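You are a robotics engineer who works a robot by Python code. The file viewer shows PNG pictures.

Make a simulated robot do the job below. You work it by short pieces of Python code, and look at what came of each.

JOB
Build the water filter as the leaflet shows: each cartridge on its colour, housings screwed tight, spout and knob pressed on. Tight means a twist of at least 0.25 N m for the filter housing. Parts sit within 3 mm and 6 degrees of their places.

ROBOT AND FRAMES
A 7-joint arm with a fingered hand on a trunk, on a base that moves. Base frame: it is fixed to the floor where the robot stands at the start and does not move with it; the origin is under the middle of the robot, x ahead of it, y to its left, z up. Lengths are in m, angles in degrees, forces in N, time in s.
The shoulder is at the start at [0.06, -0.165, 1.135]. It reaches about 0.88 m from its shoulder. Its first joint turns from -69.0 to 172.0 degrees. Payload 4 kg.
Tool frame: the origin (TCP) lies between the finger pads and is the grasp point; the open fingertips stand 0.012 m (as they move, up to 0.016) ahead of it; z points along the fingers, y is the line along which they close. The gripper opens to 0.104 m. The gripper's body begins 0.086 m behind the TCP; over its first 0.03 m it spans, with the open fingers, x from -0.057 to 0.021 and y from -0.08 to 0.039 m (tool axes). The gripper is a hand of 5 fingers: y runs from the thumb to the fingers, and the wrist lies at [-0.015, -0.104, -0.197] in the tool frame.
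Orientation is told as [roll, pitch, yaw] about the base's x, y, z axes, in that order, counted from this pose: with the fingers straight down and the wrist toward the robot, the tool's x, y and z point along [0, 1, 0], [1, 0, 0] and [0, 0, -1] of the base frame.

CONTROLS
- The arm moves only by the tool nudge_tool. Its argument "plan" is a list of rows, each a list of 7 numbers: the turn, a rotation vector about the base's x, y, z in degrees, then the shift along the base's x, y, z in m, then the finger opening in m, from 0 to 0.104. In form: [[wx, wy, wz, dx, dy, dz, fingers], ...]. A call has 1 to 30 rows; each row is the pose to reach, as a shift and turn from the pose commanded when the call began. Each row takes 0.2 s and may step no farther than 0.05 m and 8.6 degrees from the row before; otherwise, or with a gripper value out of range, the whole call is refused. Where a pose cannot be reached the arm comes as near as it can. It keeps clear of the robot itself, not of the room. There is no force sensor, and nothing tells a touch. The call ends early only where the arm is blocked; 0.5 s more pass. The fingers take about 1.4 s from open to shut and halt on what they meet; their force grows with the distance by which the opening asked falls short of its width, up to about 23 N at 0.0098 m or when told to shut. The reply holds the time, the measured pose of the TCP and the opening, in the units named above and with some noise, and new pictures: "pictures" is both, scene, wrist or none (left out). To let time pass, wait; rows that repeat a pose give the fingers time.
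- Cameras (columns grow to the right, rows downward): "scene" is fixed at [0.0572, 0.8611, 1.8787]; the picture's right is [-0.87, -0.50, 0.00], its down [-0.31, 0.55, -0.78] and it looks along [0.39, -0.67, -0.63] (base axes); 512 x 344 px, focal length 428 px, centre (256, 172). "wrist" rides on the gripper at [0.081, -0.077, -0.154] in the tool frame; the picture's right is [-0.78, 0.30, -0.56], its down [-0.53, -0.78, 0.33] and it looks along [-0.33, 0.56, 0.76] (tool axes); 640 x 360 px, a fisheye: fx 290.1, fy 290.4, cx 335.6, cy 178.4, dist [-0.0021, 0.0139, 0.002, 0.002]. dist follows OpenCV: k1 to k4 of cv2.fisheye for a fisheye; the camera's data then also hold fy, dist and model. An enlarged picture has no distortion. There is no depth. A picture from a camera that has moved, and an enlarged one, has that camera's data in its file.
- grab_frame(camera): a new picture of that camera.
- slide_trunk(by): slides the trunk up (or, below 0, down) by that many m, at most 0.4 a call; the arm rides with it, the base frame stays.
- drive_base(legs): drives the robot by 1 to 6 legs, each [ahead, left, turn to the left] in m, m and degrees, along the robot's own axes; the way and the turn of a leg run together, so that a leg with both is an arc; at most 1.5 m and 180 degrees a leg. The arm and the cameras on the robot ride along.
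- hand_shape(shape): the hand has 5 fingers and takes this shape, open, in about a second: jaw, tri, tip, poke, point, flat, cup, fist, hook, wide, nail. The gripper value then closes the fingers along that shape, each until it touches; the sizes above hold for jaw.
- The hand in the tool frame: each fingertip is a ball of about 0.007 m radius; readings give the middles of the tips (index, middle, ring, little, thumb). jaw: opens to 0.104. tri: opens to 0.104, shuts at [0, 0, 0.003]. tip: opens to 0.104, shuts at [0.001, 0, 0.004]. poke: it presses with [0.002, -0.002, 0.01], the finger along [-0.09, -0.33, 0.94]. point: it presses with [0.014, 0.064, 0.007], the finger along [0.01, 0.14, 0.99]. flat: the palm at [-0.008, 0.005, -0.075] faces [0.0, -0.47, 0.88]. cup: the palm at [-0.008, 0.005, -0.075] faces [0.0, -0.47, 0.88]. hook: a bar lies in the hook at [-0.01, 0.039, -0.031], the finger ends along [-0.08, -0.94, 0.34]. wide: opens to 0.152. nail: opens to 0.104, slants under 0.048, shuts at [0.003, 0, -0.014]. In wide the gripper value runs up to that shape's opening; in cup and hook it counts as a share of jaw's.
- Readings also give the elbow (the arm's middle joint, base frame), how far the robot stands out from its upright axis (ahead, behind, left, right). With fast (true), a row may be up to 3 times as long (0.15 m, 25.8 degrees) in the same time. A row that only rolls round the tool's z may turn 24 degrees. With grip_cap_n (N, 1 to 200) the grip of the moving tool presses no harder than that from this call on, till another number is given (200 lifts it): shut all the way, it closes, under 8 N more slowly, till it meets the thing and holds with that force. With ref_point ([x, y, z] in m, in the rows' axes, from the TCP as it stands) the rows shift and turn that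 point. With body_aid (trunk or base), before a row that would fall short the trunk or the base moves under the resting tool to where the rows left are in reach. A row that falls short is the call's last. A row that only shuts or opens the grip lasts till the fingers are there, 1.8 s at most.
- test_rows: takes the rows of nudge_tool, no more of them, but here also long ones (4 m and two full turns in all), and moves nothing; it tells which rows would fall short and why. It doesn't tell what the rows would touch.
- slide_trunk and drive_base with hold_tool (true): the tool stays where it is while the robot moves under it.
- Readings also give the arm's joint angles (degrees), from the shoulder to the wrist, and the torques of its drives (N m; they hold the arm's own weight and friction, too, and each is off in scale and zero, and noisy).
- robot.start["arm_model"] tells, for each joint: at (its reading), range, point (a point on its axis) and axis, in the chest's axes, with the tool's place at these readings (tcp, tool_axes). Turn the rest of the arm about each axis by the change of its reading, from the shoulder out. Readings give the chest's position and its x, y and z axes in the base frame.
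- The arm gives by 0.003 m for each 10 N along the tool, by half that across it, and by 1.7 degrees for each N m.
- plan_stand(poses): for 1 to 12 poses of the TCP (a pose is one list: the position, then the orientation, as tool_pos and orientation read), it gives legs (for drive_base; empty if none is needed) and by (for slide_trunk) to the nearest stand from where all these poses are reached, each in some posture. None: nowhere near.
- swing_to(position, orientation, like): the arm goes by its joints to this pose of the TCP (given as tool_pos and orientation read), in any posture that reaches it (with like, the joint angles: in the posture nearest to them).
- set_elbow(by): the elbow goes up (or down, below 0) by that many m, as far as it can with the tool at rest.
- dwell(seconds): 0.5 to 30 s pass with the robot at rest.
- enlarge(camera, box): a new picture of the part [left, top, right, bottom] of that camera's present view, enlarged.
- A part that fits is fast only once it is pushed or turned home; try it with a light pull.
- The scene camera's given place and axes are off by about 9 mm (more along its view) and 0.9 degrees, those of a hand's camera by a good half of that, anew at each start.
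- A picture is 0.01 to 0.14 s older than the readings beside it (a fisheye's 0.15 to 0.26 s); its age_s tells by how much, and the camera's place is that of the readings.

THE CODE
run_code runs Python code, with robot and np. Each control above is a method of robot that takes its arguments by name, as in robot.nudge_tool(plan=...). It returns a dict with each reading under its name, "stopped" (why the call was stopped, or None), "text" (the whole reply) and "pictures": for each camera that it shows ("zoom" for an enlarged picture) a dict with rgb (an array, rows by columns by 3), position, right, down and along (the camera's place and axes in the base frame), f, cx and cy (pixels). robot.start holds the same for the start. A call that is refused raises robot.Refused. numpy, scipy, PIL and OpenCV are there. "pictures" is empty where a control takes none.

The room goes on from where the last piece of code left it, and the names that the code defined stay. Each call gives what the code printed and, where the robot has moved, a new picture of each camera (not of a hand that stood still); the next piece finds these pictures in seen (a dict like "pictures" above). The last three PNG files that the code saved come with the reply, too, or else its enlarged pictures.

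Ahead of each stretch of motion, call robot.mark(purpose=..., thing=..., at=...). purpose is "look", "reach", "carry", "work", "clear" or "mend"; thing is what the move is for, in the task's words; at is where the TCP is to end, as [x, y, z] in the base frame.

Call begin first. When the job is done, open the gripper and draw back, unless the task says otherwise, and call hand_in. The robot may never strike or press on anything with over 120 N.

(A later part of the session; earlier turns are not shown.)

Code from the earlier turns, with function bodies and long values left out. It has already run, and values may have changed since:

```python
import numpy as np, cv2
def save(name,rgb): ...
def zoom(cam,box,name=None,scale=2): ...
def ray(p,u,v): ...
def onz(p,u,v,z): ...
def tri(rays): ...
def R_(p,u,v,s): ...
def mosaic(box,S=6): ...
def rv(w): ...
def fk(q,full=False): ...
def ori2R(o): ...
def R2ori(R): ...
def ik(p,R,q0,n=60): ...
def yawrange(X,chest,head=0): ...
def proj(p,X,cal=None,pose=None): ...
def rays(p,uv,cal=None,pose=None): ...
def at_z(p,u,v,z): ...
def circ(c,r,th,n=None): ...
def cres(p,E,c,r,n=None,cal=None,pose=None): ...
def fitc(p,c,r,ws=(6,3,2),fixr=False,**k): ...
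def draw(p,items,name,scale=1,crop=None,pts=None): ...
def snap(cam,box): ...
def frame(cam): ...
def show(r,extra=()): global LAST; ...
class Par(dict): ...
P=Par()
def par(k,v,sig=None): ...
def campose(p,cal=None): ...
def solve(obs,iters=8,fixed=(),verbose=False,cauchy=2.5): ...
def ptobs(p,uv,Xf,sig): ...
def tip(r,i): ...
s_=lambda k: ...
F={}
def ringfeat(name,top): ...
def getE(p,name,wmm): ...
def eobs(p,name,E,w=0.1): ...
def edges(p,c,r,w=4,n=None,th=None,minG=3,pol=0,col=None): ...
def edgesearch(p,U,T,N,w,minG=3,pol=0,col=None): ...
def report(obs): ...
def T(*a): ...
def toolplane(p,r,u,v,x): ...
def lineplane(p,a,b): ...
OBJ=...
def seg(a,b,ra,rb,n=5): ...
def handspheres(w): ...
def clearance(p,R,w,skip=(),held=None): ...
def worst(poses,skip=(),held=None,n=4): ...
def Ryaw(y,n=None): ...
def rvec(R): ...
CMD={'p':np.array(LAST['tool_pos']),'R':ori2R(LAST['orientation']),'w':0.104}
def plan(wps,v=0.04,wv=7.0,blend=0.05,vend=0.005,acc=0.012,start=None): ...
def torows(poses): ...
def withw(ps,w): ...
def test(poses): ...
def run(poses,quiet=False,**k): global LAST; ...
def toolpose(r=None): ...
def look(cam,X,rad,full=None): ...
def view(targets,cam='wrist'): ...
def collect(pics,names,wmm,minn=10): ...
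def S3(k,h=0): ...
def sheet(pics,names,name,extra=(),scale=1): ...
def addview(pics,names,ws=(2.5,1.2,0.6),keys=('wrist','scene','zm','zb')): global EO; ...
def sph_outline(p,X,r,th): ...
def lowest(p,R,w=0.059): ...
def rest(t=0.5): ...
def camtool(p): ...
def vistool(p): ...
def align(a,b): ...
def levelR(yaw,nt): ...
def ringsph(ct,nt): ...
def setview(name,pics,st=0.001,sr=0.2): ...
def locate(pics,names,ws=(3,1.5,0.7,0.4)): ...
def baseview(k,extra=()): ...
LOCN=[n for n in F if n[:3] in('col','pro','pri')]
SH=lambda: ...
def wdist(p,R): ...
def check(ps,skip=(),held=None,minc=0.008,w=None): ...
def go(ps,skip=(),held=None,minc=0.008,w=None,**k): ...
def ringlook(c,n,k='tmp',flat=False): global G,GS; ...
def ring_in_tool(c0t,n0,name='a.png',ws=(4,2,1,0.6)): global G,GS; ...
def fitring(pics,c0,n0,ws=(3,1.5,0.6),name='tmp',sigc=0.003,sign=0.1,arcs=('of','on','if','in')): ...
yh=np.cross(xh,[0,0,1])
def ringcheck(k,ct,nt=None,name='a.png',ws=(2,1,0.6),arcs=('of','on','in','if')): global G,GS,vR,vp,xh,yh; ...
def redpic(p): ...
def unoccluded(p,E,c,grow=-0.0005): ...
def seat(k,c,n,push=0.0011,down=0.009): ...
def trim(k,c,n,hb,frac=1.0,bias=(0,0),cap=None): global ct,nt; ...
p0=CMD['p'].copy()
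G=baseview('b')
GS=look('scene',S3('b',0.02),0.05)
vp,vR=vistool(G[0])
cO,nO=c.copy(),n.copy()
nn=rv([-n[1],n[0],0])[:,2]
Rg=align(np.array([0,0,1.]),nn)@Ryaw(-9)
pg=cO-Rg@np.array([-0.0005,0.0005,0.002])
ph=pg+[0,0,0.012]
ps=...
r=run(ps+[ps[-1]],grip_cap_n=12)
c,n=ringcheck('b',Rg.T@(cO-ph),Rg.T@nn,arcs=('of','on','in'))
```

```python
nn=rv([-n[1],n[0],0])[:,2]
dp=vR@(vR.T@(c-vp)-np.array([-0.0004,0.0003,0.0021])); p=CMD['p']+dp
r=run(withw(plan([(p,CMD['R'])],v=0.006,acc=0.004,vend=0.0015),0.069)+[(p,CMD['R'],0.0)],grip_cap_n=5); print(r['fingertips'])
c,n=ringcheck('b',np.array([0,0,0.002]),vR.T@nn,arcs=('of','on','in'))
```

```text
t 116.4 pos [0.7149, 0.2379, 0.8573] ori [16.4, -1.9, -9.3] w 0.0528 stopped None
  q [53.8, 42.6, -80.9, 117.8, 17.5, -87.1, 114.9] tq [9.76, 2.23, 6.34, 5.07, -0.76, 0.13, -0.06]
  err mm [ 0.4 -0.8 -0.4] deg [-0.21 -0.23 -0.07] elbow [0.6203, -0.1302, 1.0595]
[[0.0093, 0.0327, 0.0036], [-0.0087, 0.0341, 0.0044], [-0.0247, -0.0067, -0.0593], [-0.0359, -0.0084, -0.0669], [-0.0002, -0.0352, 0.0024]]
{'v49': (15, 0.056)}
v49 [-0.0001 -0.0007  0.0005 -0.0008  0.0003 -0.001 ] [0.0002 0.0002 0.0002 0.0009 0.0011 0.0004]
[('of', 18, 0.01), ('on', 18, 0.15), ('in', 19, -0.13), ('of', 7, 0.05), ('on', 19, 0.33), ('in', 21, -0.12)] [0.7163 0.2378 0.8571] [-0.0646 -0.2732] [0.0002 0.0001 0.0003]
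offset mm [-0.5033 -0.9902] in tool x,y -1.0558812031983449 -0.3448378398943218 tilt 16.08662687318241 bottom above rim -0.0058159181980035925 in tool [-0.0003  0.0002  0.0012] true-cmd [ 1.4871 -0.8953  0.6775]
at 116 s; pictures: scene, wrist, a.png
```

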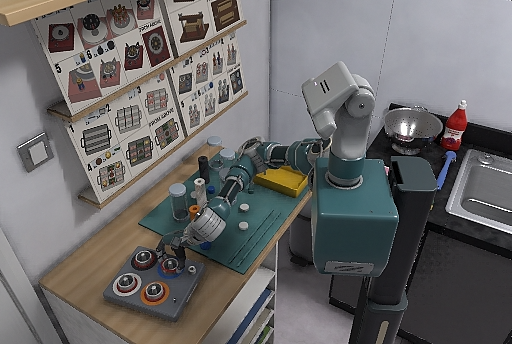

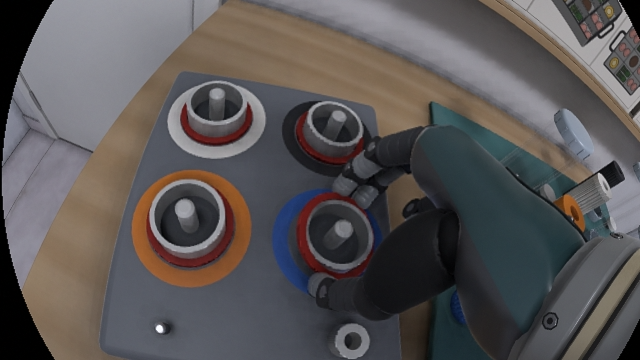

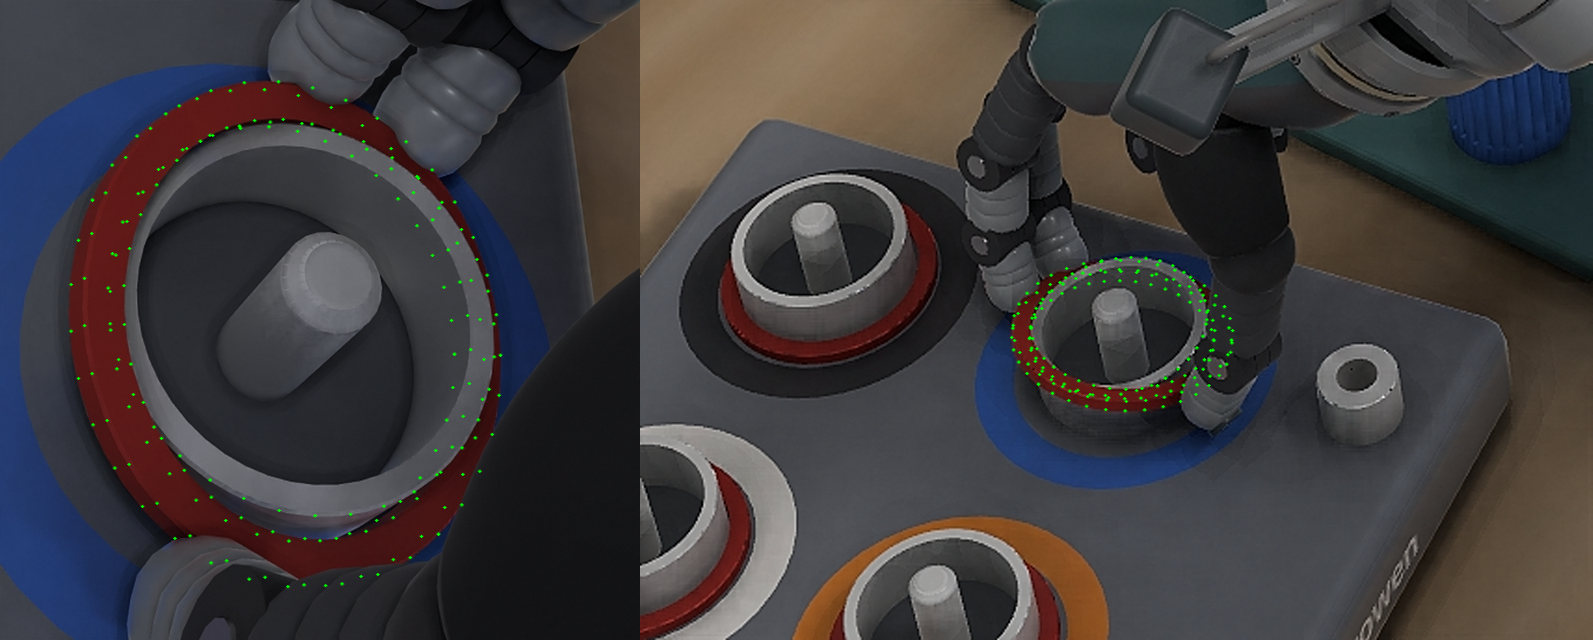

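```python
r=seat('b',c,n,push=0.0008,down=0.0095); print(r['fingertips'])
G=view([(S3('b',0.012),0.045)]); GS=look('scene',S3('b',0.02),0.05); sheet(G+[GS],[],'a.png')
```

```text
12 rows; clear [('sock', (0.0167, 0, 20)), ('colk', (0.0271, 9, 1)), ('carb', (0.052, 0, 55))] wrist dist 0.378..0.402 every row is in reach
t 119.0 pos [0.7158, 0.2407, 0.8548] ori [4.5, -0.9, -8.7] w 0.0527 stopped None
  q [57.5, 36.3, -81.7, 112.2, 24.1, -96.6, 107.2] tq [10.57, 1.13, 6.56, 4.18, -0.95, 0.06, 0.0]
  err mm [0.6 0.2 0.5] deg [-0.03 -0.14  0.29] elbow [0.634, -0.0917, 1.0641]
[[0.008, 0.0335, 0.0038], [-0.0098, 0.0337, 0.0043], [-0.0257, -0.0051, -0.0639], [-0.0364, -0.0052, -0.069], [-0.0002, -0.0352, 0.0024]]
at 119 s; pictures: scene, wrist, a.png
```

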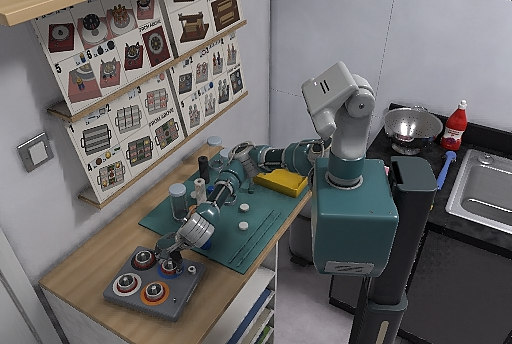

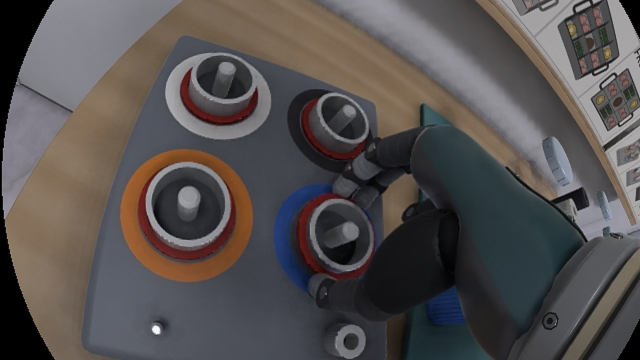

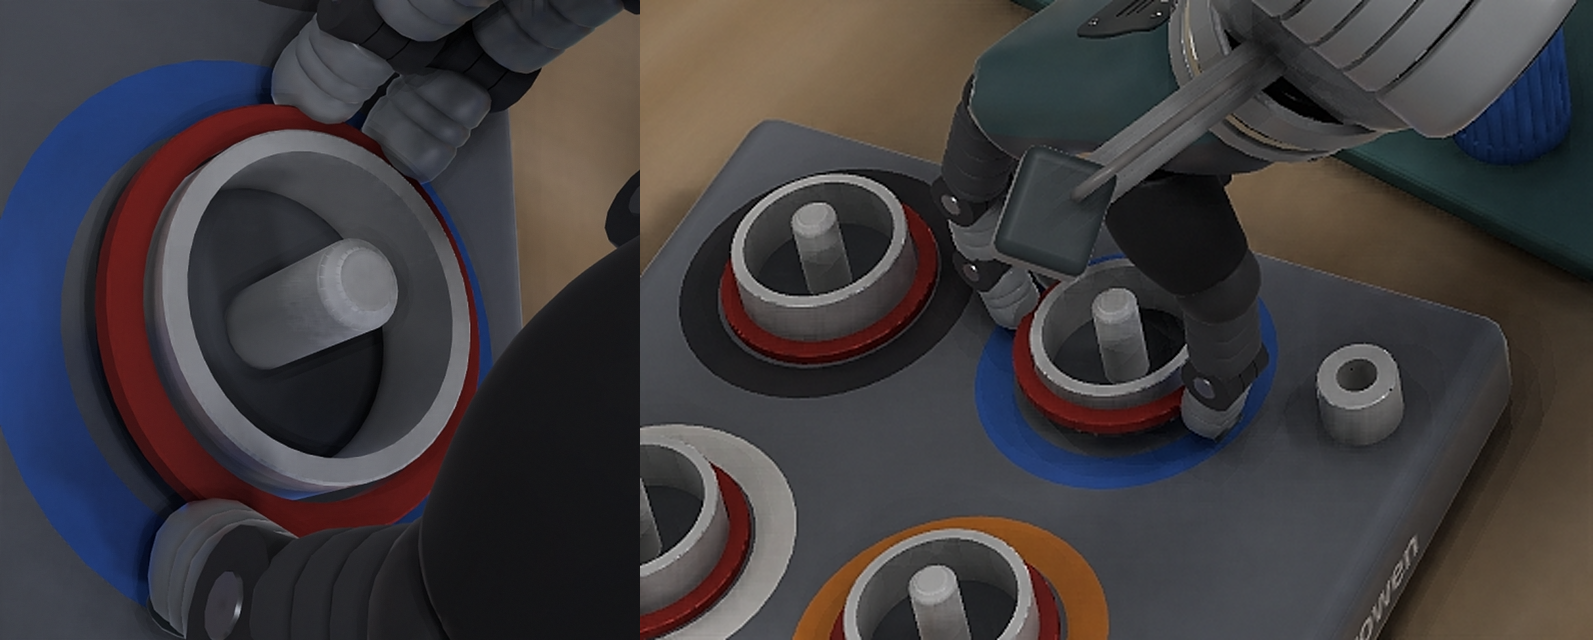

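```python
def syncobj():
    for k in 'kbwo':
        OBJ['col'+k][:2]=P['S'+k]
syncobj()
for k in 'kbwo': OBJ['car'+k]=[*P['C'+k],0.018,s_('zm')+s_('hcar')]
for k in ('h1','h2','h3','h4','spout','spout2','spout3','spout4'): OBJ[k][3]+=0.002
p0=CMD['p']+[0,0,-0.0005]
robot.mark(purpose='clear',thing='O-ring',at=list(map(float,p0+[0,0,0.05])))
r=run([(p0,CMD['R'],0.068)],quiet=True,grip_cap_n=12)
CG=np.array([-0.0004,0.0013,-0.012])   # cartridge top centre in the tool frame
def cartop(k): return np.r_[P['C'+k],s_('zm')+s_('hcar')]
Rg=Ryaw(35); pg=cartop('b')-Rg@CG; ph=pg+[0,0,0.008]
robot.mark(purpose='reach',thing='blue cartridge',at=list(map(float,pg)))
ps=withw(plan([(p0+[0,0,0.07],Ryaw(0)),(pg+[0.003,0.02,0.07],Ryaw(30)),(ph-[0.001,0,0.001],Rg)],blend=[0.035,0.04],v=0.04,acc=0.012,vend=0.003),0.068)
ps=[(p,R,0.068 if i<4 else 0.054) for i,(p,R,w) in enumerate(ps)]
r=go(ps,skip=['colb'],minc=0.004)
def cylfeat(name,h,R,Ri=None):
    def ax(): n=P[name+'n']; return rv([-n[1],n[0],0])[:,2]
    F[name+'T']=(lambda:(P[name],R,P[name+'n']),dict(minG=2))
    F[name+'B']=(lambda:(P[name]-ax()*h,R,P[name+'n']),dict(side='near',half=75,minG=2))
    if Ri: F[name+'H']=(lambda:(P[name],Ri,P[name+'n']),dict(pol=1,minG=1.5))
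    return [name+'T',name+'B']+([name+'H'] if Ri else [])
def fitfeat(pics,nm,keys,ws,minn=6):
    for w in ws:
        N=collect(pics,nm,w,minn); sd=solve(N,fixed=[k for k in P if k not in keys],cauchy=2.0)
    print([(f.p['cam'][0]+f.name[3:],len(f.E),round(float(np.median(abs(f())))*f.sig*1000,2)) for f in N],{k:(P[k].round(4).tolist(),(sd[k]*1000).round(1).tolist()) for k in keys if k in sd})
def fitcar(pics,c0,n0=(0,0),ws=(3,1.5,0.7),sigc=0.003,sign=0.03):
    par('cyl',c0,sigc); par('cyln',n0,sign); nm=cylfeat('cyl',s_('hcar'),s_('Rcar'),s_('Rcari'))
    fitfeat(pics,nm,('cyl','cyln'),ws); return P['cyl'].copy(),P['cyln'].copy()
def carlook(k):
    global G,GS,vp,vR
    c=cartop(k); G=view([(c,0.035),(c-[0,0,0.105],0.04)]); GS=look('scene',c-[0,0,0.04],0.06); vp,vR=vistool(G[0])
    c,n=fitcar(G,c,sign=1e-4); print('top in tool',vR.T@(c-vp)); sheet(G+[GS],['cylT','cylB','cylH'],'a.png'); return c
c=carlook('b')
sheet([look('scene',S3('b',0.0),0.08)],[],'b.png')
```

```text
12 rows; clear [('carb', (0.0071, 11, 10)), ('sock', (0.0139, 0, 20)), ('colk', (0.0204, 0, 0))] wrist dist 0.288..0.398 every row is in reach
t 123.2 pos [0.6937, 0.0925, 0.9198] ori [-0.1, 0.1, 35.1] w 0.0538 stopped None
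  q [58.8, 77.1, -77.6, 133.5, 41.5, -58.6, 57.7] tq [6.3, 7.08, 6.47, 2.45, -0.5, 0.42, -0.09]
  err mm [ 2.  -0.   1.4] deg [-0.14  0.02  0.1 ] elbow [0.5488, -0.2857, 1.1701]
[('wT', 59, 0.04), ('wH', 59, 0.17), ('wT', 8, 0.09), ('wB', 30, 0.14)] {'cyl': ([0.6942, 0.0934, 0.9218], [0.1, 0.1, 0.2]), 'cyln': ([-0.0, 0.0], [0.1, 0.1])}
top in tool [ 0.      0.0012 -0.002 ]
at 123 s; pictures: scene, wrist, b.png
```

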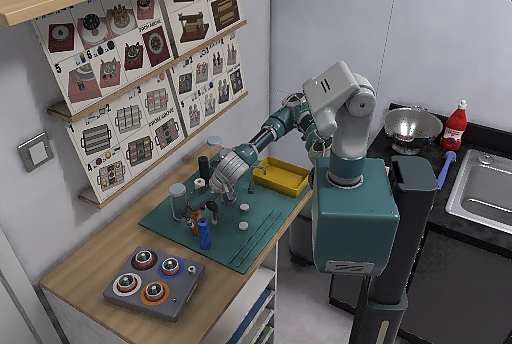

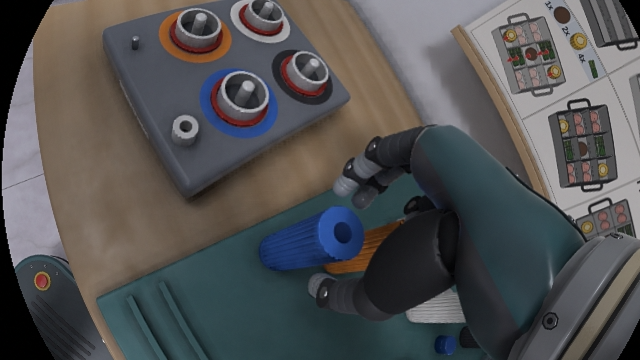

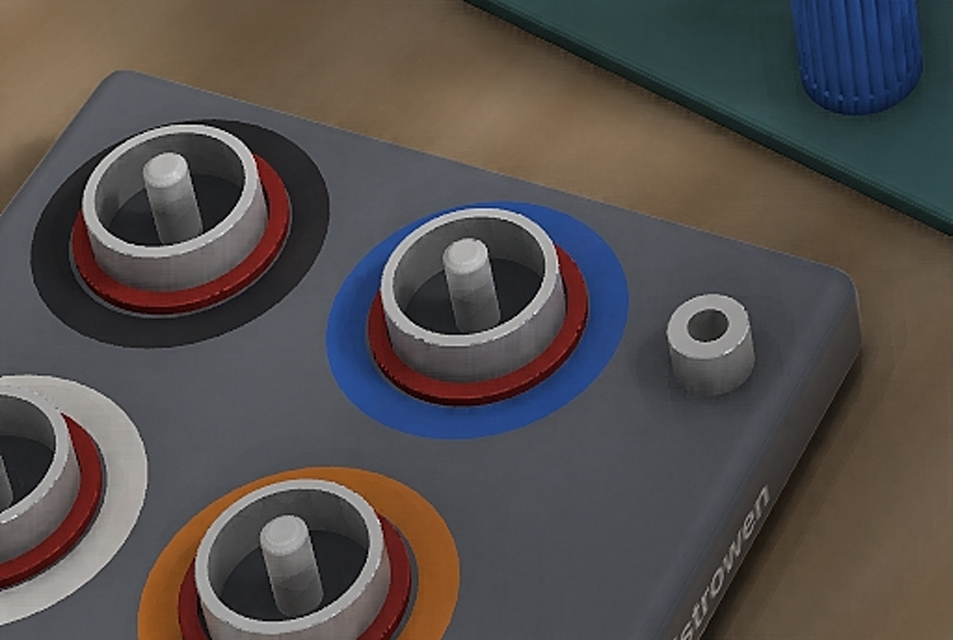

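```python
p=CMD['p']+vR@(vR.T@(c-vp)-CG)
r=run(withw(plan([(p,CMD['R'])],v=0.008,acc=0.005,vend=0.002),0.054)+[(p,CMD['R'],0.0)],grip_cap_n=10); print(r['fingertips'])
def car_in_tool(c0=None,name='a.png'):
    global G,GS,vp,vR
    p,R=toolpose(); c=p+R@CG if c0 is None else c0
    G=view([(c,0.035),(c-[0,0,0.105],0.04)]); GS=look('scene',c-[0,0,0.04],0.06); vp,vR=vistool(G[0])
    c,n=fitcar(G,c,ws=(3,1.5,0.7)); ct=vR.T@(c-vp); nt=vR.T@rv([-n[1],n[0],0])[:,2]; print('top in tool',ct,'axis',nt); sheet(G+[GS],['cylT','cylB','cylH'],name); return ct,nt
ct,nt=car_in_tool()
```

```text
t 125.6 pos [0.6921, 0.0923, 0.9079] ori [0.0, 0.2, 35.1] w 0.0284 stopped None
  q [57.5, 76.6, -78.2, 132.9, 39.5, -57.7, 58.6] tq [6.11, 7.96, 6.38, 2.71, -0.74, 0.4, 0.0]
  err mm [ 0.7 -0.5 -0.5] deg [-0.11  0.16  0.1 ] elbow [0.5508, -0.2852, 1.1676]
[[0.0093, 0.0188, 0.0038], [-0.009, 0.0207, 0.0039], [-0.0249, -0.007, -0.0565], [-0.0359, -0.0082, -0.0631], [0.0001, -0.0243, 0.0032]]
[('wT', 28, 0.07), ('wH', 41, 0.1), ('wB', 29, 0.08)] {'cyl': ([0.6915, 0.0905, 0.9216], [0.3, 0.1, 0.4]), 'cyln': ([-0.0169, -0.0239], [1.7, 1.0])}
top in tool [-0.001  -0.0019 -0.0138] axis [-0.0072 -0.0312 -0.9995]
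at 126 s; pictures: scene, wrist
```

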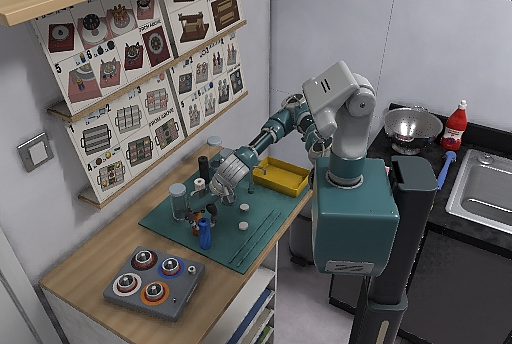

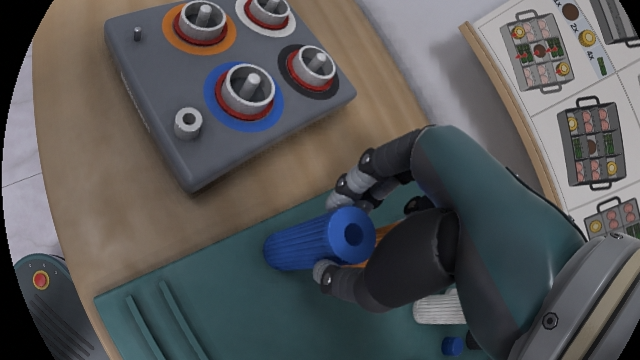

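```python
CG=np.array([-0.0008,-0.0016,-0.0125]); HPIN=0.0258
def sheet(pics,names,name,extra=(),scale=1):
    ims=[draw(p,[F[n][0]() for n in names]+list(extra),None,scale if p['cam']=='wrist' else scale*640/344) for p in pics]
    h=min(i.shape[0] for i in ims); ims=[i[:h] for i in ims]
    if sum(i.shape[1] for i in ims)>1920: ims=[i[:,(i.shape[1]-640)//2:][:,:640] for i in ims]
    save(name,np.hstack(ims[:3]))
def cylsph(ct,nt,h,R): return np.array([[*(ct-nt*t),R] for t in np.linspace(R*.6,h-R*.6,8)])
def carcheck(k,ct,nt,name='a.png'):
    global G,GS,vp,vR
    p,R=toolpose(); c=p+R@ct
    G=baseview(k,[(c,0.035),(c-[0,0,0.105],0.035)]); GS=look('scene',c-[0,0,0.075],0.06)
    locate(G[:-2],[n for n in LOCN if n[:3]!='pri']); vp,vR=vistool(G[0])
    c,n=fitcar(G[-2:]+[GS],vp+vR@ct,(vR@nt)[:2],ws=(2.5,1.2,0.7),sigc=0.002,sign=0.02); nn=rv([-n[1],n[0],0])[:,2]; b=c-nn*s_('hcar')
    print('foot offset mm',(b[:2]-P['S'+k])*1000,'top offset',(c[:2]-P['S'+k])*1000,'foot above base',b[2]-s_('zb'),'in tool',vR.T@(c-vp),'true-cmd',(vp-CMD['p'])*1000)
    sheet(G[-2:]+[GS],['cylT','cylB','cylH','colo'+k],name); return c,n
def carry_car(k,ct,nt,yaw,zpass,via=()):
    Rp=levelR(yaw,nt); ph=S3(k,HPIN+0.005+s_('hcar'))-Rp@ct-[0.001,-0.0005,0.001]; p0=CMD['p'].copy()
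    robot.mark(purpose='carry',thing=NAME[k]+' cartridge',at=list(map(float,ph-[0,0,0.03])))
    wp=[(np.r_[p0[:2],zpass],CMD['R'])]+list(via)+[(np.r_[ph[:2],max(zpass,ph[2]+0.025)],Rp),(ph,Rp)]
    ps=withw(plan(wp,blend=0.04,v=0.04,acc=0.009,vend=0.003),0.0)
    return go(ps+[ps[-1]],held=cylsph(ct,nt,s_('hcar'),0.018),skip=['car'+k,'col'+k],w=0.033)
NAME=dict(b='blue',o='orange',w='white',k='black')
r=carry_car('b',ct,nt,45,1.0)
c,n=carcheck('b',ct,nt)
```

```text
13 rows; clear [('caro', (0.0267, 0, 33)), ('sock', (0.0433, 11, 74)), ('colk', (0.0536, 11, 74))] wrist dist 0.286..0.372 every row is in reach
t 128.3 pos [0.718, 0.2409, 0.9694] ori [-0.3, 1.5, 45.2] w 0.0262 stopped None
  q [71.7, 50.2, -76.2, 118.8, 52.9, -71.2, 49.6] tq [10.81, 2.04, 7.68, 2.14, -0.76, 0.49, 0.0]
  err mm [ 1.9 -0.1  0.5] deg [ 0.28 -0.12  0.2 ] elbow [0.6447, -0.1577, 1.1461]
{'v53': (11, 0.065)}
v53 [ 0.0006 -0.0014  0.0001  0.0002 -0.0002 -0.    ] [0.0003 0.0004 0.0002 0.0012 0.001  0.0004]
[('wT', 30, 0.06), ('wH', 40, 0.12), ('wB', 30, 0.01), ('sT', 37, np.float64(0.3)), ('sB', 30, np.float64(0.15)), ('sH', 60, np.float64(0.05))] {'cyl': ([0.7179, 0.2389, 0.9845], [0.1, 0.1, 0.2]), 'cyln': ([0.0231, -0.0192], [1.0, 0.9])}
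foot offset mm [-1.4044  2.2273] top offset [1.1591 0.0969] foot above base 0.03162183555854359 in tool [-0.0015 -0.0012 -0.0138] true-cmd [ 1.3522 -0.4976  1.8309]
at 128 s; pictures: scene, wrist, a.png
```

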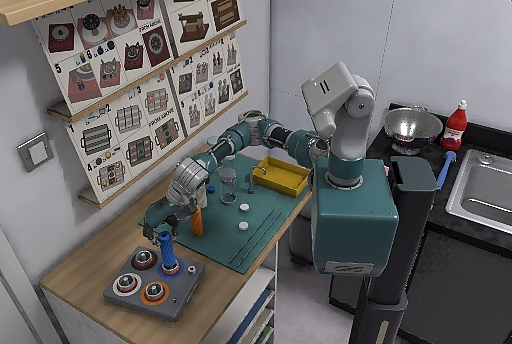

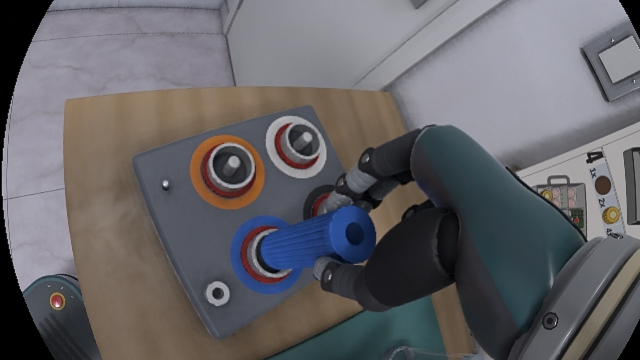

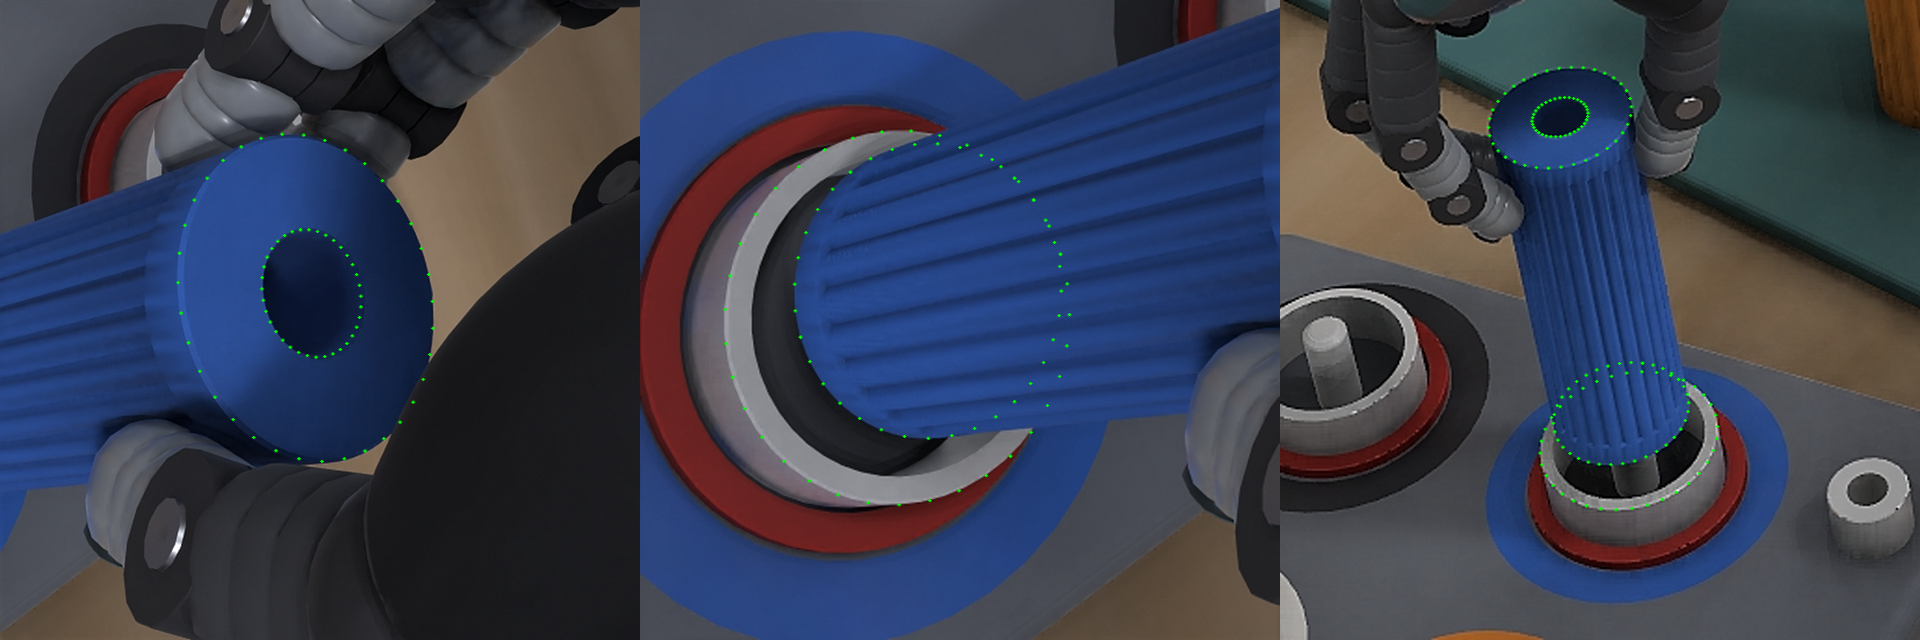

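```python
def insert(target,c,n,h,gap,depth,press=0.001,w=0.0,vmax=0.007):
    "target: xy,z of the seated foot; c,n: top centre and tilt; gap: way down till the part meets the hole"
    global ct,nt
    nn=rv([-n[1],n[0],0])[:,2]; ct=vR.T@(c-vp); nt=vR.T@nn; dR=align(nn,[0,0,1]); R=dR@CMD['R']
    pend=CMD['p']+(target+[0,0,h]-dR@vR@ct)-vp; drop=CMD['p'][2]-pend[2]
    pa=pend+[0,0,drop-gap*0.35]; pb=pend+[0,0,drop-gap*0.8]
    ps=[((CMD['p']+pa)/2,rv(rvec(dR)/2)@CMD['R']),(pa,R),(pb,R),(pb-[0,0,0.002],R)]
    ps+=plan([(pend-[0,0,press],R)],v=vmax,acc=0.003,vend=0.001,start=ps[-1])
    return run(withw(ps,w))
r=insert(S3('b'),c,n,s_('hcar'),0.0058,0.0258); print(r['fingertips'])
c,n=carcheck('b',ct,nt)
```

```text
t 130.6 pos [0.7159, 0.24, 0.9369] ori [-1.9, 1.5, 45.0] w 0.0262 stopped None
  q [69.5, 49.4, -79.4, 118.2, 47.5, -69.5, 51.3] tq [9.66, 2.84, 6.67, 2.41, -0.57, 0.4, 0.0]
  err mm [ 0.6 -0.6  0.6] deg [0.25 0.07 0.05] elbow [0.6413, -0.1545, 1.1333]
[[0.0093, 0.0188, 0.0038], [-0.0076, 0.02, 0.004], [-0.0249, -0.0038, -0.0638], [-0.0364, -0.0052, -0.0702], [-0.0006, -0.0234, 0.0031]]
{'v54': (11, 0.06)}
v54 [ 0.0009  0.0006  0.0002 -0.001   0.0024  0.0005] [0.0002 0.0003 0.0002 0.0012 0.0009 0.0004]
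[('wT', 31, 0.26), ('wH', 40, 0.07), ('wB', 21, 0.23), ('sT', 40, np.float64(0.25)), ('sH', 60, np.float64(0.09))] {'cyl': ([0.7164, 0.2391, 0.9534], [0.2, 0.1, 0.2]), 'cyln': ([-0.0078, 0.0025], [1.3, 1.6])}
foot offset mm [ 0.525  -0.0142] top offset [-0.3379  0.2609] foot above base 0.0004531246037883241 in tool [-0.0012 -0.0015 -0.0146] true-cmd [ 1.3548 -0.2827  2.4476]
at 131 s; pictures: scene, wrist, a.png
```

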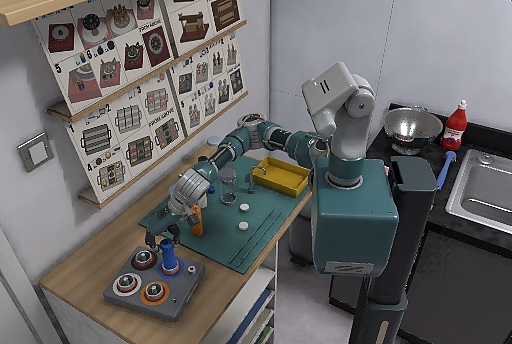

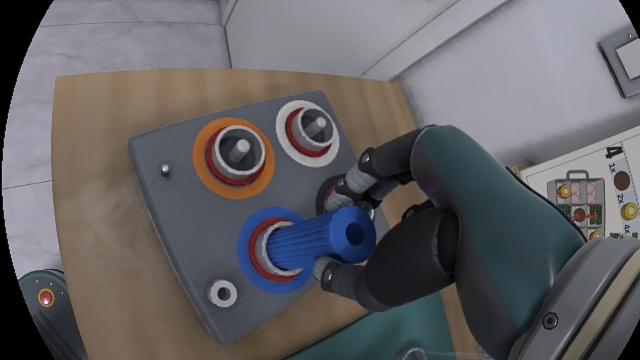

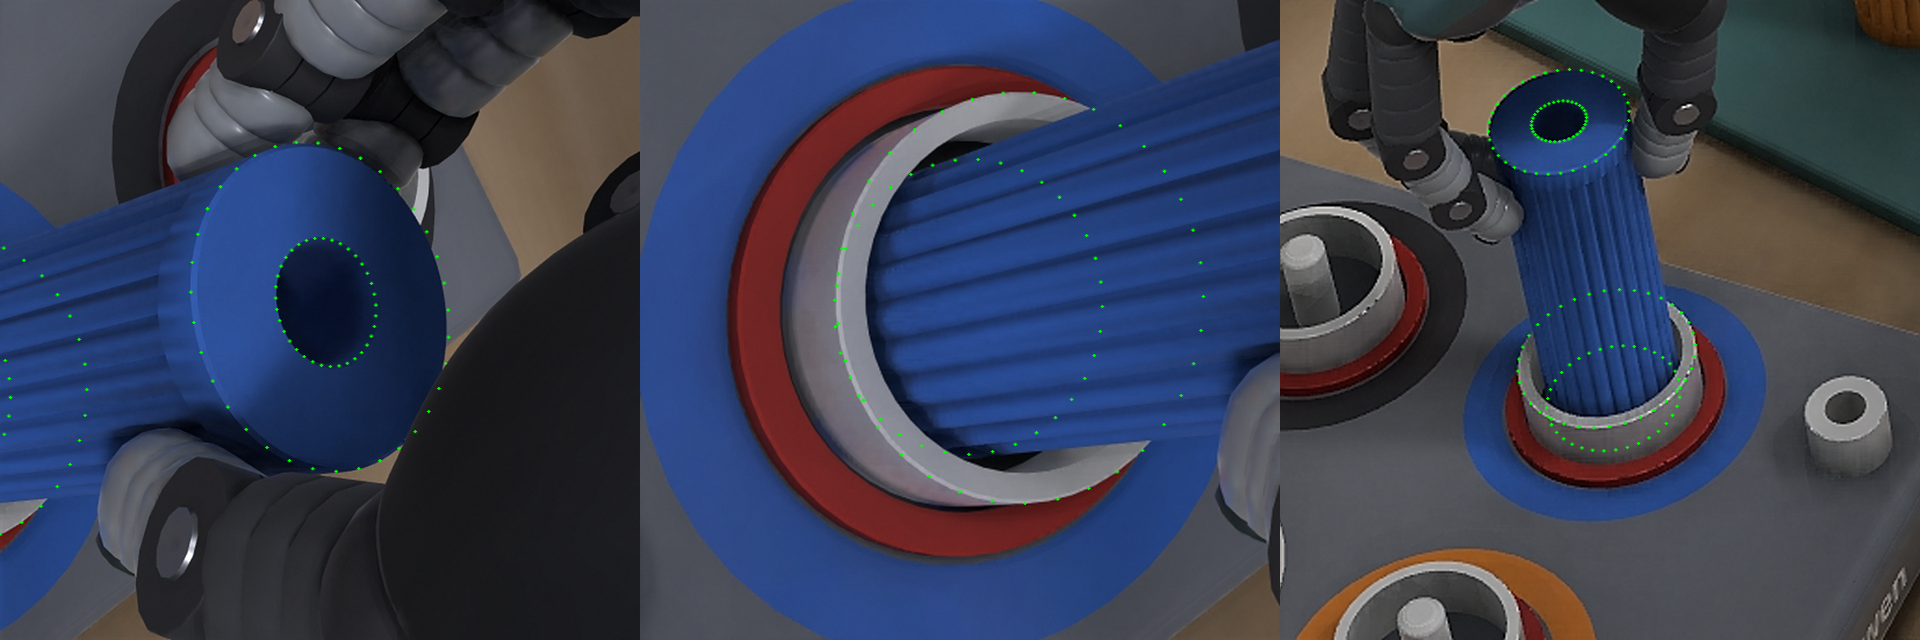

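```python
robot.mark(purpose='work',thing='blue cartridge',at=list(map(float,CMD['p'])))
p0=CMD['p'].copy()
def topcheck(k,c0):
    global G,GS,vp,vR
    G=baseview(k,[(c0,0.035)]); GS=look('scene',c0-[0,0,0.03],0.05)
    locate(G[:-1],[n for n in LOCN if n[:3]!='pri']); vp,vR=vistool(G[0])
    par('cyl',c0,0.003); par('cyln',[0,0],0.005); cylfeat('cyl',s_('hcar'),s_('Rcar'),s_('Rcari'))
    fitfeat([G[-1],GS],['cylT','cylH'],('cyl','cyln'),(2,1,0.6)); c=P['cyl'].copy()
    print('top offset',(c[:2]-P['S'+k])*1000,'foot above base mm',(c[2]-s_('hcar')-s_('zb'))*1000,'in tool',vR.T@(c-vp),'true-cmd',(vp-CMD['p'])*1000); return c
r=run([(p0-[0,0,d],CMD['R'],0.0) for d in (0.0015,0.003,0.004,0.004)]); c=topcheck('b',c)
r=run([(p0+[0,0,d],CMD['R'],0.0) for d in (-0.001,0.002,0.004,0.004)]); c=topcheck('b',c+[0,0,0.001])
```

```text
t 131.6 pos [0.7168, 0.2408, 0.9358] ori [-1.9, 1.3, 45.1] w 0.0289 stopped None
  q [69.3, 49.3, -79.5, 117.9, 47.2, -69.2, 51.2] tq [8.14, 2.02, 4.91, 0.81, -0.14, 0.11, -0.07]
  err mm [1.5 0.2 3.5] deg [ 0.39 -0.07  0.15] elbow [0.6422, -0.1557, 1.1322]
{'v55': (11, 0.054)}
v55 [ 0.0001 -0.0005  0.0004 -0.0006 -0.0007 -0.0007] [0.0002 0.0003 0.0002 0.0011 0.0009 0.0004]
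[('wT', 33, 0.13), ('wH', 39, 0.07), ('sT', 42, np.float64(0.1)), ('sH', 60, np.float64(0.14))] {'cyl': ([0.7161, 0.2389, 0.9534], [0.2, 0.1, 0.2]), 'cyln': ([0.0011, 0.0012], [4.0, 4.5])}
top offset [-0.6771  0.147 ] foot above base mm 0.4827009861612108 in tool [-0.0014 -0.0024 -0.0166] true-cmd [1.6151 0.2833 4.473 ]
t 132.5 pos [0.7161, 0.242, 0.939] ori [-1.9, 1.6, 44.9] w 0.0276 stopped None
  q [69.6, 49.3, -79.2, 118.3, 47.8, -69.8, 51.2] tq [11.39, 3.08, 7.91, 2.86, -0.73, 0.34, -0.01]
  err mm [ 0.8  1.4 -1.3] deg [ 0.18  0.14 -0.05] elbow [0.6401, -0.156, 1.1338]
{'v56': (11, 0.064)}
v56 [ 0.0024 -0.0002 -0.0007 -0.001  -0.0012  0.0015] [0.0002 0.0003 0.0002 0.0012 0.001  0.0004]
[('wT', 31, 0.15), ('wH', 34, 0.06), ('sT', 42, np.float64(0.1)), ('sH', 60, np.float64(0.2))] {'cyl': ([0.7159, 0.2392, 0.955], [0.2, 0.1, 0.2]), 'cyln': ([-0.0001, 0.0025], [4.0, 4.6])}
top offset [-0.833   0.4167] foot above base mm 2.0420979298999553 in tool [-0.0009 -0.0019 -0.0156] true-cmd [ 1.3996 -0.1321 -0.9362]
at 133 s; pictures: scene, wrist, 509_zoom.png, 510_zoom.png, 512_zoom.png
```

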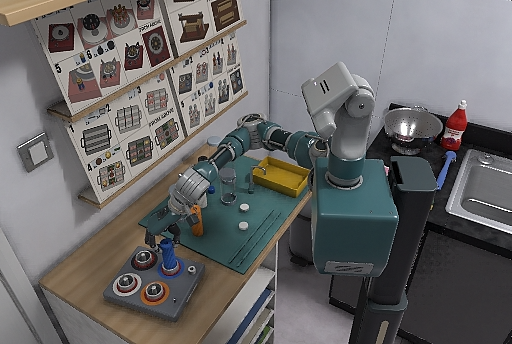

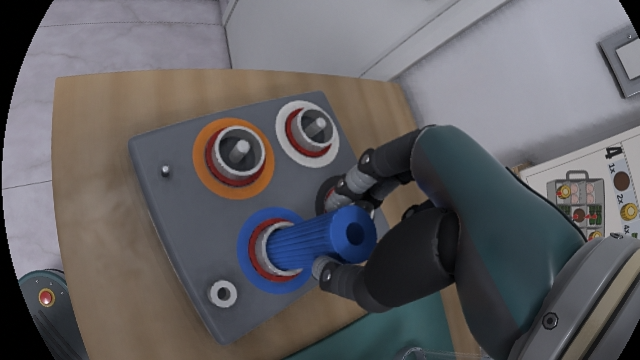

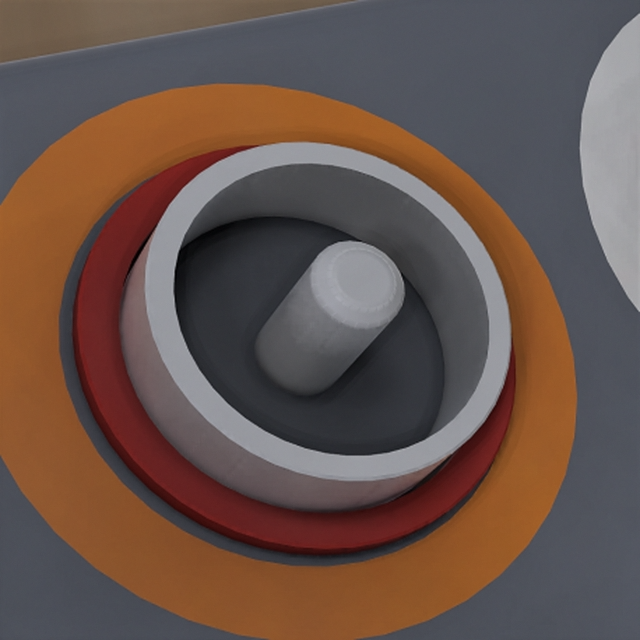

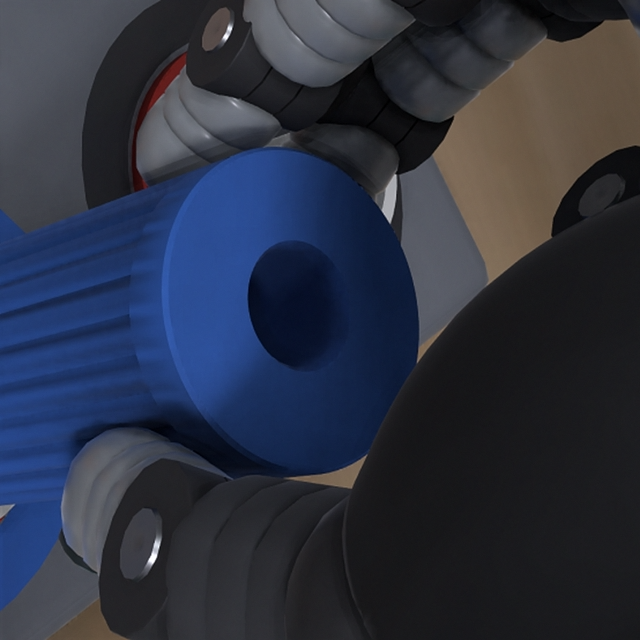

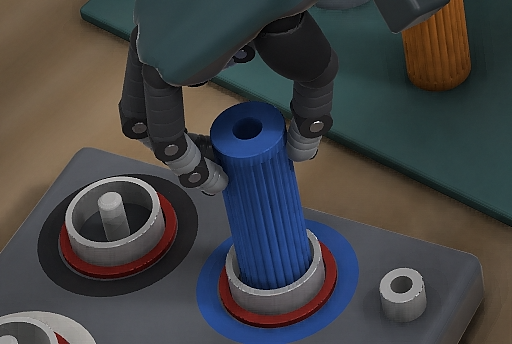

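```python
def release_and_reach(k,thing,pg,Rg,wopen,wnext,zpass,down=0.0,skip=(),minc=0.004,via=(),thing2=None,up=0.035):
    p0=CMD['p']-[0,0,down]; R0=CMD['R']
    if down: run([(p0+[0,0,down/2],R0,0.0),(p0,R0,0.0)],quiet=True)
    robot.mark(purpose='clear',thing=thing,at=list(map(float,p0+[0,0,up])))
    run([(p0,R0,wopen)],quiet=True,grip_cap_n=12)
    robot.mark(purpose='reach',thing=thing2,at=list(map(float,pg)))
    z=max(zpass,p0[2]+up+0.01)
    wp=[(np.r_[p0[:2],z],R0)]+list(via)+[(np.r_[pg[:2],max(zpass,pg[2]+up+0.01)],Rg),(pg-[0.001,0,0.0005],Rg)]
    ps=withw(plan(wp,blend=0.028,v=0.045,acc=0.012,vend=0.003),wopen)
    ps=[(p,R,wopen if i<3 else wnext) for i,(p,R,w) in enumerate(ps)]
    return go(ps,skip=skip,minc=minc)
OBJ['carb']=[*P['Sb'],0.018,s_('zb')+s_('hcar')+0.0005]
Rg=Ryaw(35); pg=cartop('o')-Rg@CG
r=release_and_reach('b','blue cartridge',pg,Rg,0.054,0.054,0.995,down=0.0045,thing2='orange cartridge',minc=0.003)
c=carlook('o')
sheet([look('scene',S3('b',0.05),0.08)],[],'b.png')
```

```text
12 rows; clear [('caro', (0.0048, 10, 21)), ('carb', (0.0059, 0, 21)), ('h4', (0.0136, 11, 42))] wrist dist 0.336..0.372 every row is in reach
t 137.4 pos [0.7529, 0.0564, 0.9096] ori [0.1, 0.0, 35.2] w 0.0541 stopped None
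  q [58.7, 79.8, -76.6, 122.6, 49.9, -49.1, 45.2] tq [6.68, 7.96, 7.28, 1.92, -0.55, 0.49, -0.01]
  err mm [ 2.8 -1.4 -0.8] deg [0.08 0.06 0.2 ] elbow [0.5367, -0.2954, 1.1803]
[('wT', 51, 0.05), ('wH', 48, 0.13), ('wT', 6, 0.04), ('wB', 30, 0.06)] {'cyl': ([0.7495, 0.0569, 0.922], [0.1, 0.0, 0.2]), 'cyln': ([0.0, -0.0], [0.1, 0.1])}
top in tool [ 0.0004 -0.0016 -0.0123]
at 137 s; pictures: scene, wrist, a.png, b.png
```

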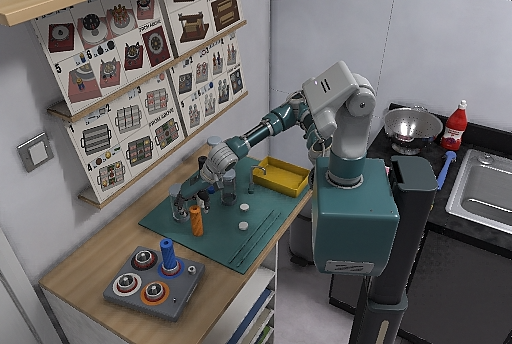

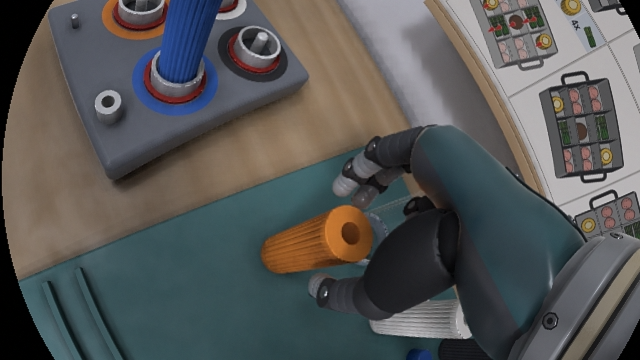

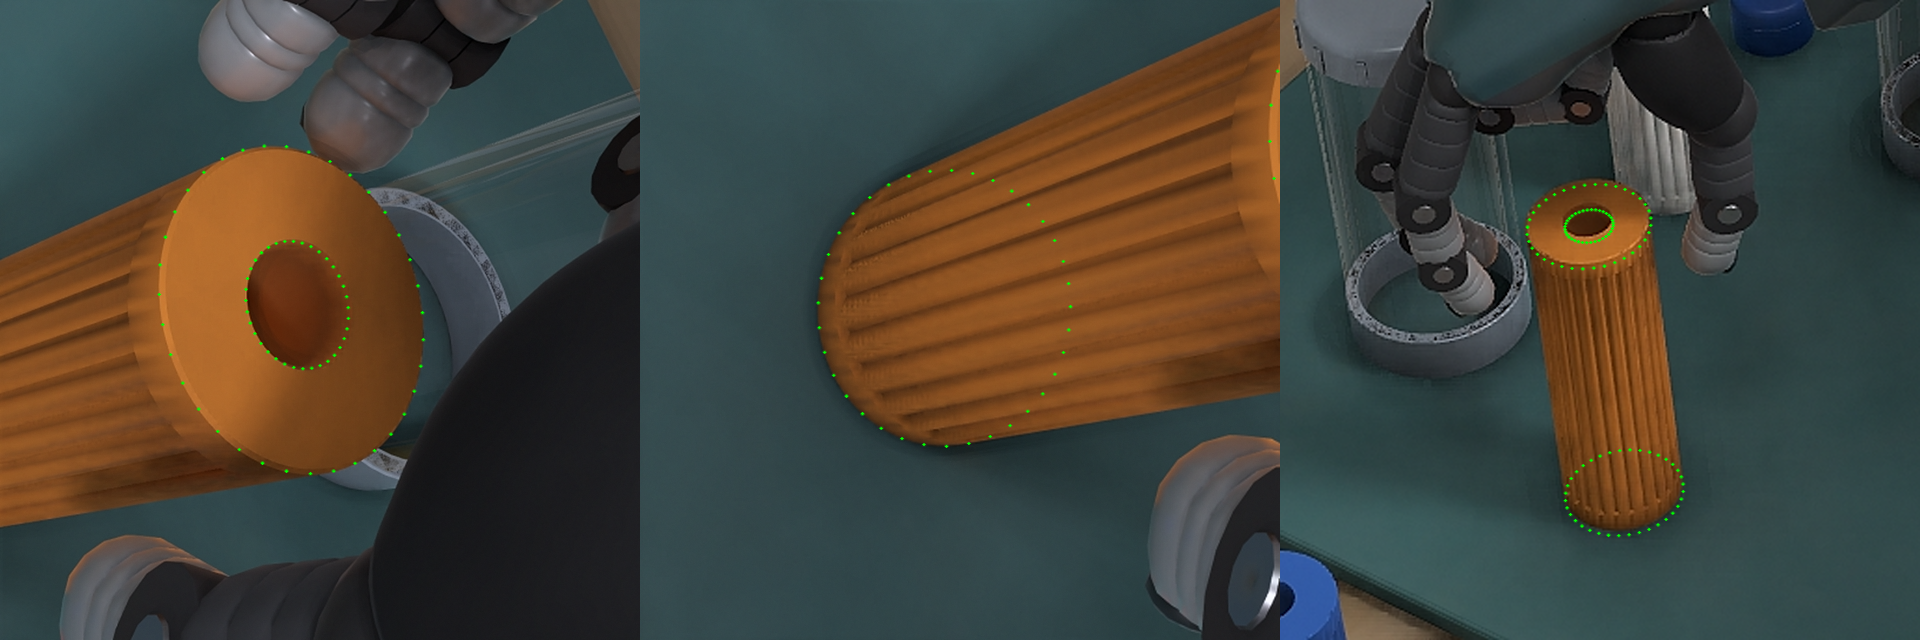

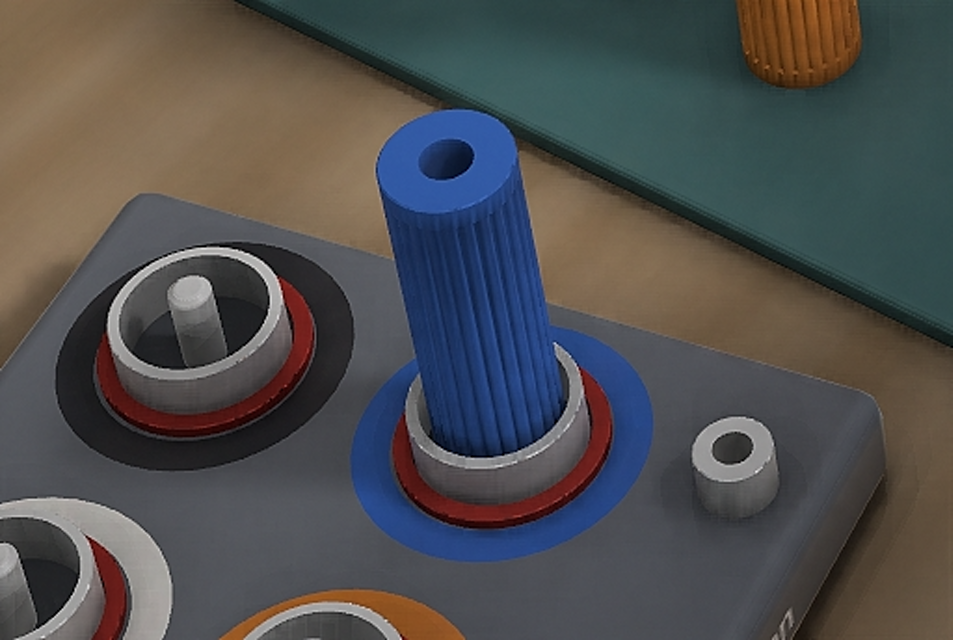

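```python
r=run([(CMD['p'],CMD['R'],0.0)],grip_cap_n=10); print(r['fingertips'])
ct,nt=car_in_tool(name='b.png')
r=carry_car('o',ct,nt,45,0.995,via=[(np.array([0.665,0.16,0.995]),Ryaw(42)),(np.array([0.635,0.27,0.995]),Ryaw(45))])
c,n=carcheck('o',ct,nt)
```

```text
t 138.9 pos [0.7532, 0.0566, 0.91] ori [0.1, -0.1, 35.2] w 0.0273 stopped None
  q [58.7, 79.8, -76.5, 122.7, 49.9, -49.1, 45.2] tq [6.4, 8.94, 7.12, 2.43, -0.47, 0.45, -0.04]
  err mm [ 3.1 -1.2 -0.4] deg [ 0.14 -0.02  0.2 ] elbow [0.5367, -0.2954, 1.1803]
[[0.0088, 0.019, 0.0039], [-0.0088, 0.0186, 0.0039], [-0.0249, -0.0074, -0.0565], [-0.0357, -0.0078, -0.0617], [-0.0001, -0.0249, 0.0029]]
[('wT', 33, 0.05), ('wH', 39, 0.1), ('wT', 10, 0.03), ('wB', 30, 0.01)] {'cyl': ([0.7487, 0.0564, 0.9225], [0.3, 0.1, 0.3]), 'cyln': ([-0.0117, -0.0036], [1.4, 0.8])}
top in tool [ 0.0005 -0.0028 -0.0124] axis [ 0.0061 -0.01   -0.9999]
17 rows; clear [('h4', (0.0198, 0, 42)), ('sock', (0.0341, 8, 74)), ('carb', (0.0384, 7, 74))] wrist dist 0.284..0.412 every row is in reach
t 142.8 pos [0.702, 0.3348, 0.9704] ori [0.7, 0.4, 45.3] w 0.0263 stopped None
  q [73.8, 34.5, -78.5, 110.1, 48.8, -74.3, 55.7] tq [12.35, 0.88, 7.93, 2.22, -0.83, 0.45, -0.06]
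  err mm [ 0.5 -0.5  0.1] deg [0.37 0.13 0.3 ] elbow [0.6644, -0.0684, 1.1378]
{'v59': (10, 0.046)}
v59 [ 0.0006 -0.0011 -0.0003 -0.0003 -0.0009 -0.0011] [0.0004 0.0004 0.0003 0.0013 0.0014 0.0005]
[('wT', 24, 0.07), ('wH', 55, 0.12), ('wB', 30, 0.01), ('sT', 39, np.float64(0.26)), ('sB', 30, np.float64(0.09)), ('sH', 60, np.float64(0.06))] {'cyl': ([0.7018, 0.334, 0.9839], [0.1, 0.1, 0.2]), 'cyln': ([-0.0189, 0.0115], [1.0, 0.8])}
foot offset mm [ 3.5924 -0.3901] top offset [1.4993 0.8803] foot above base 0.0309724866260519 in tool [ 0.0008 -0.0013 -0.0126] true-cmd [ 1.6662 -0.8504  0.9234]
at 143 s; pictures: scene, wrist, b.png, a.png
```

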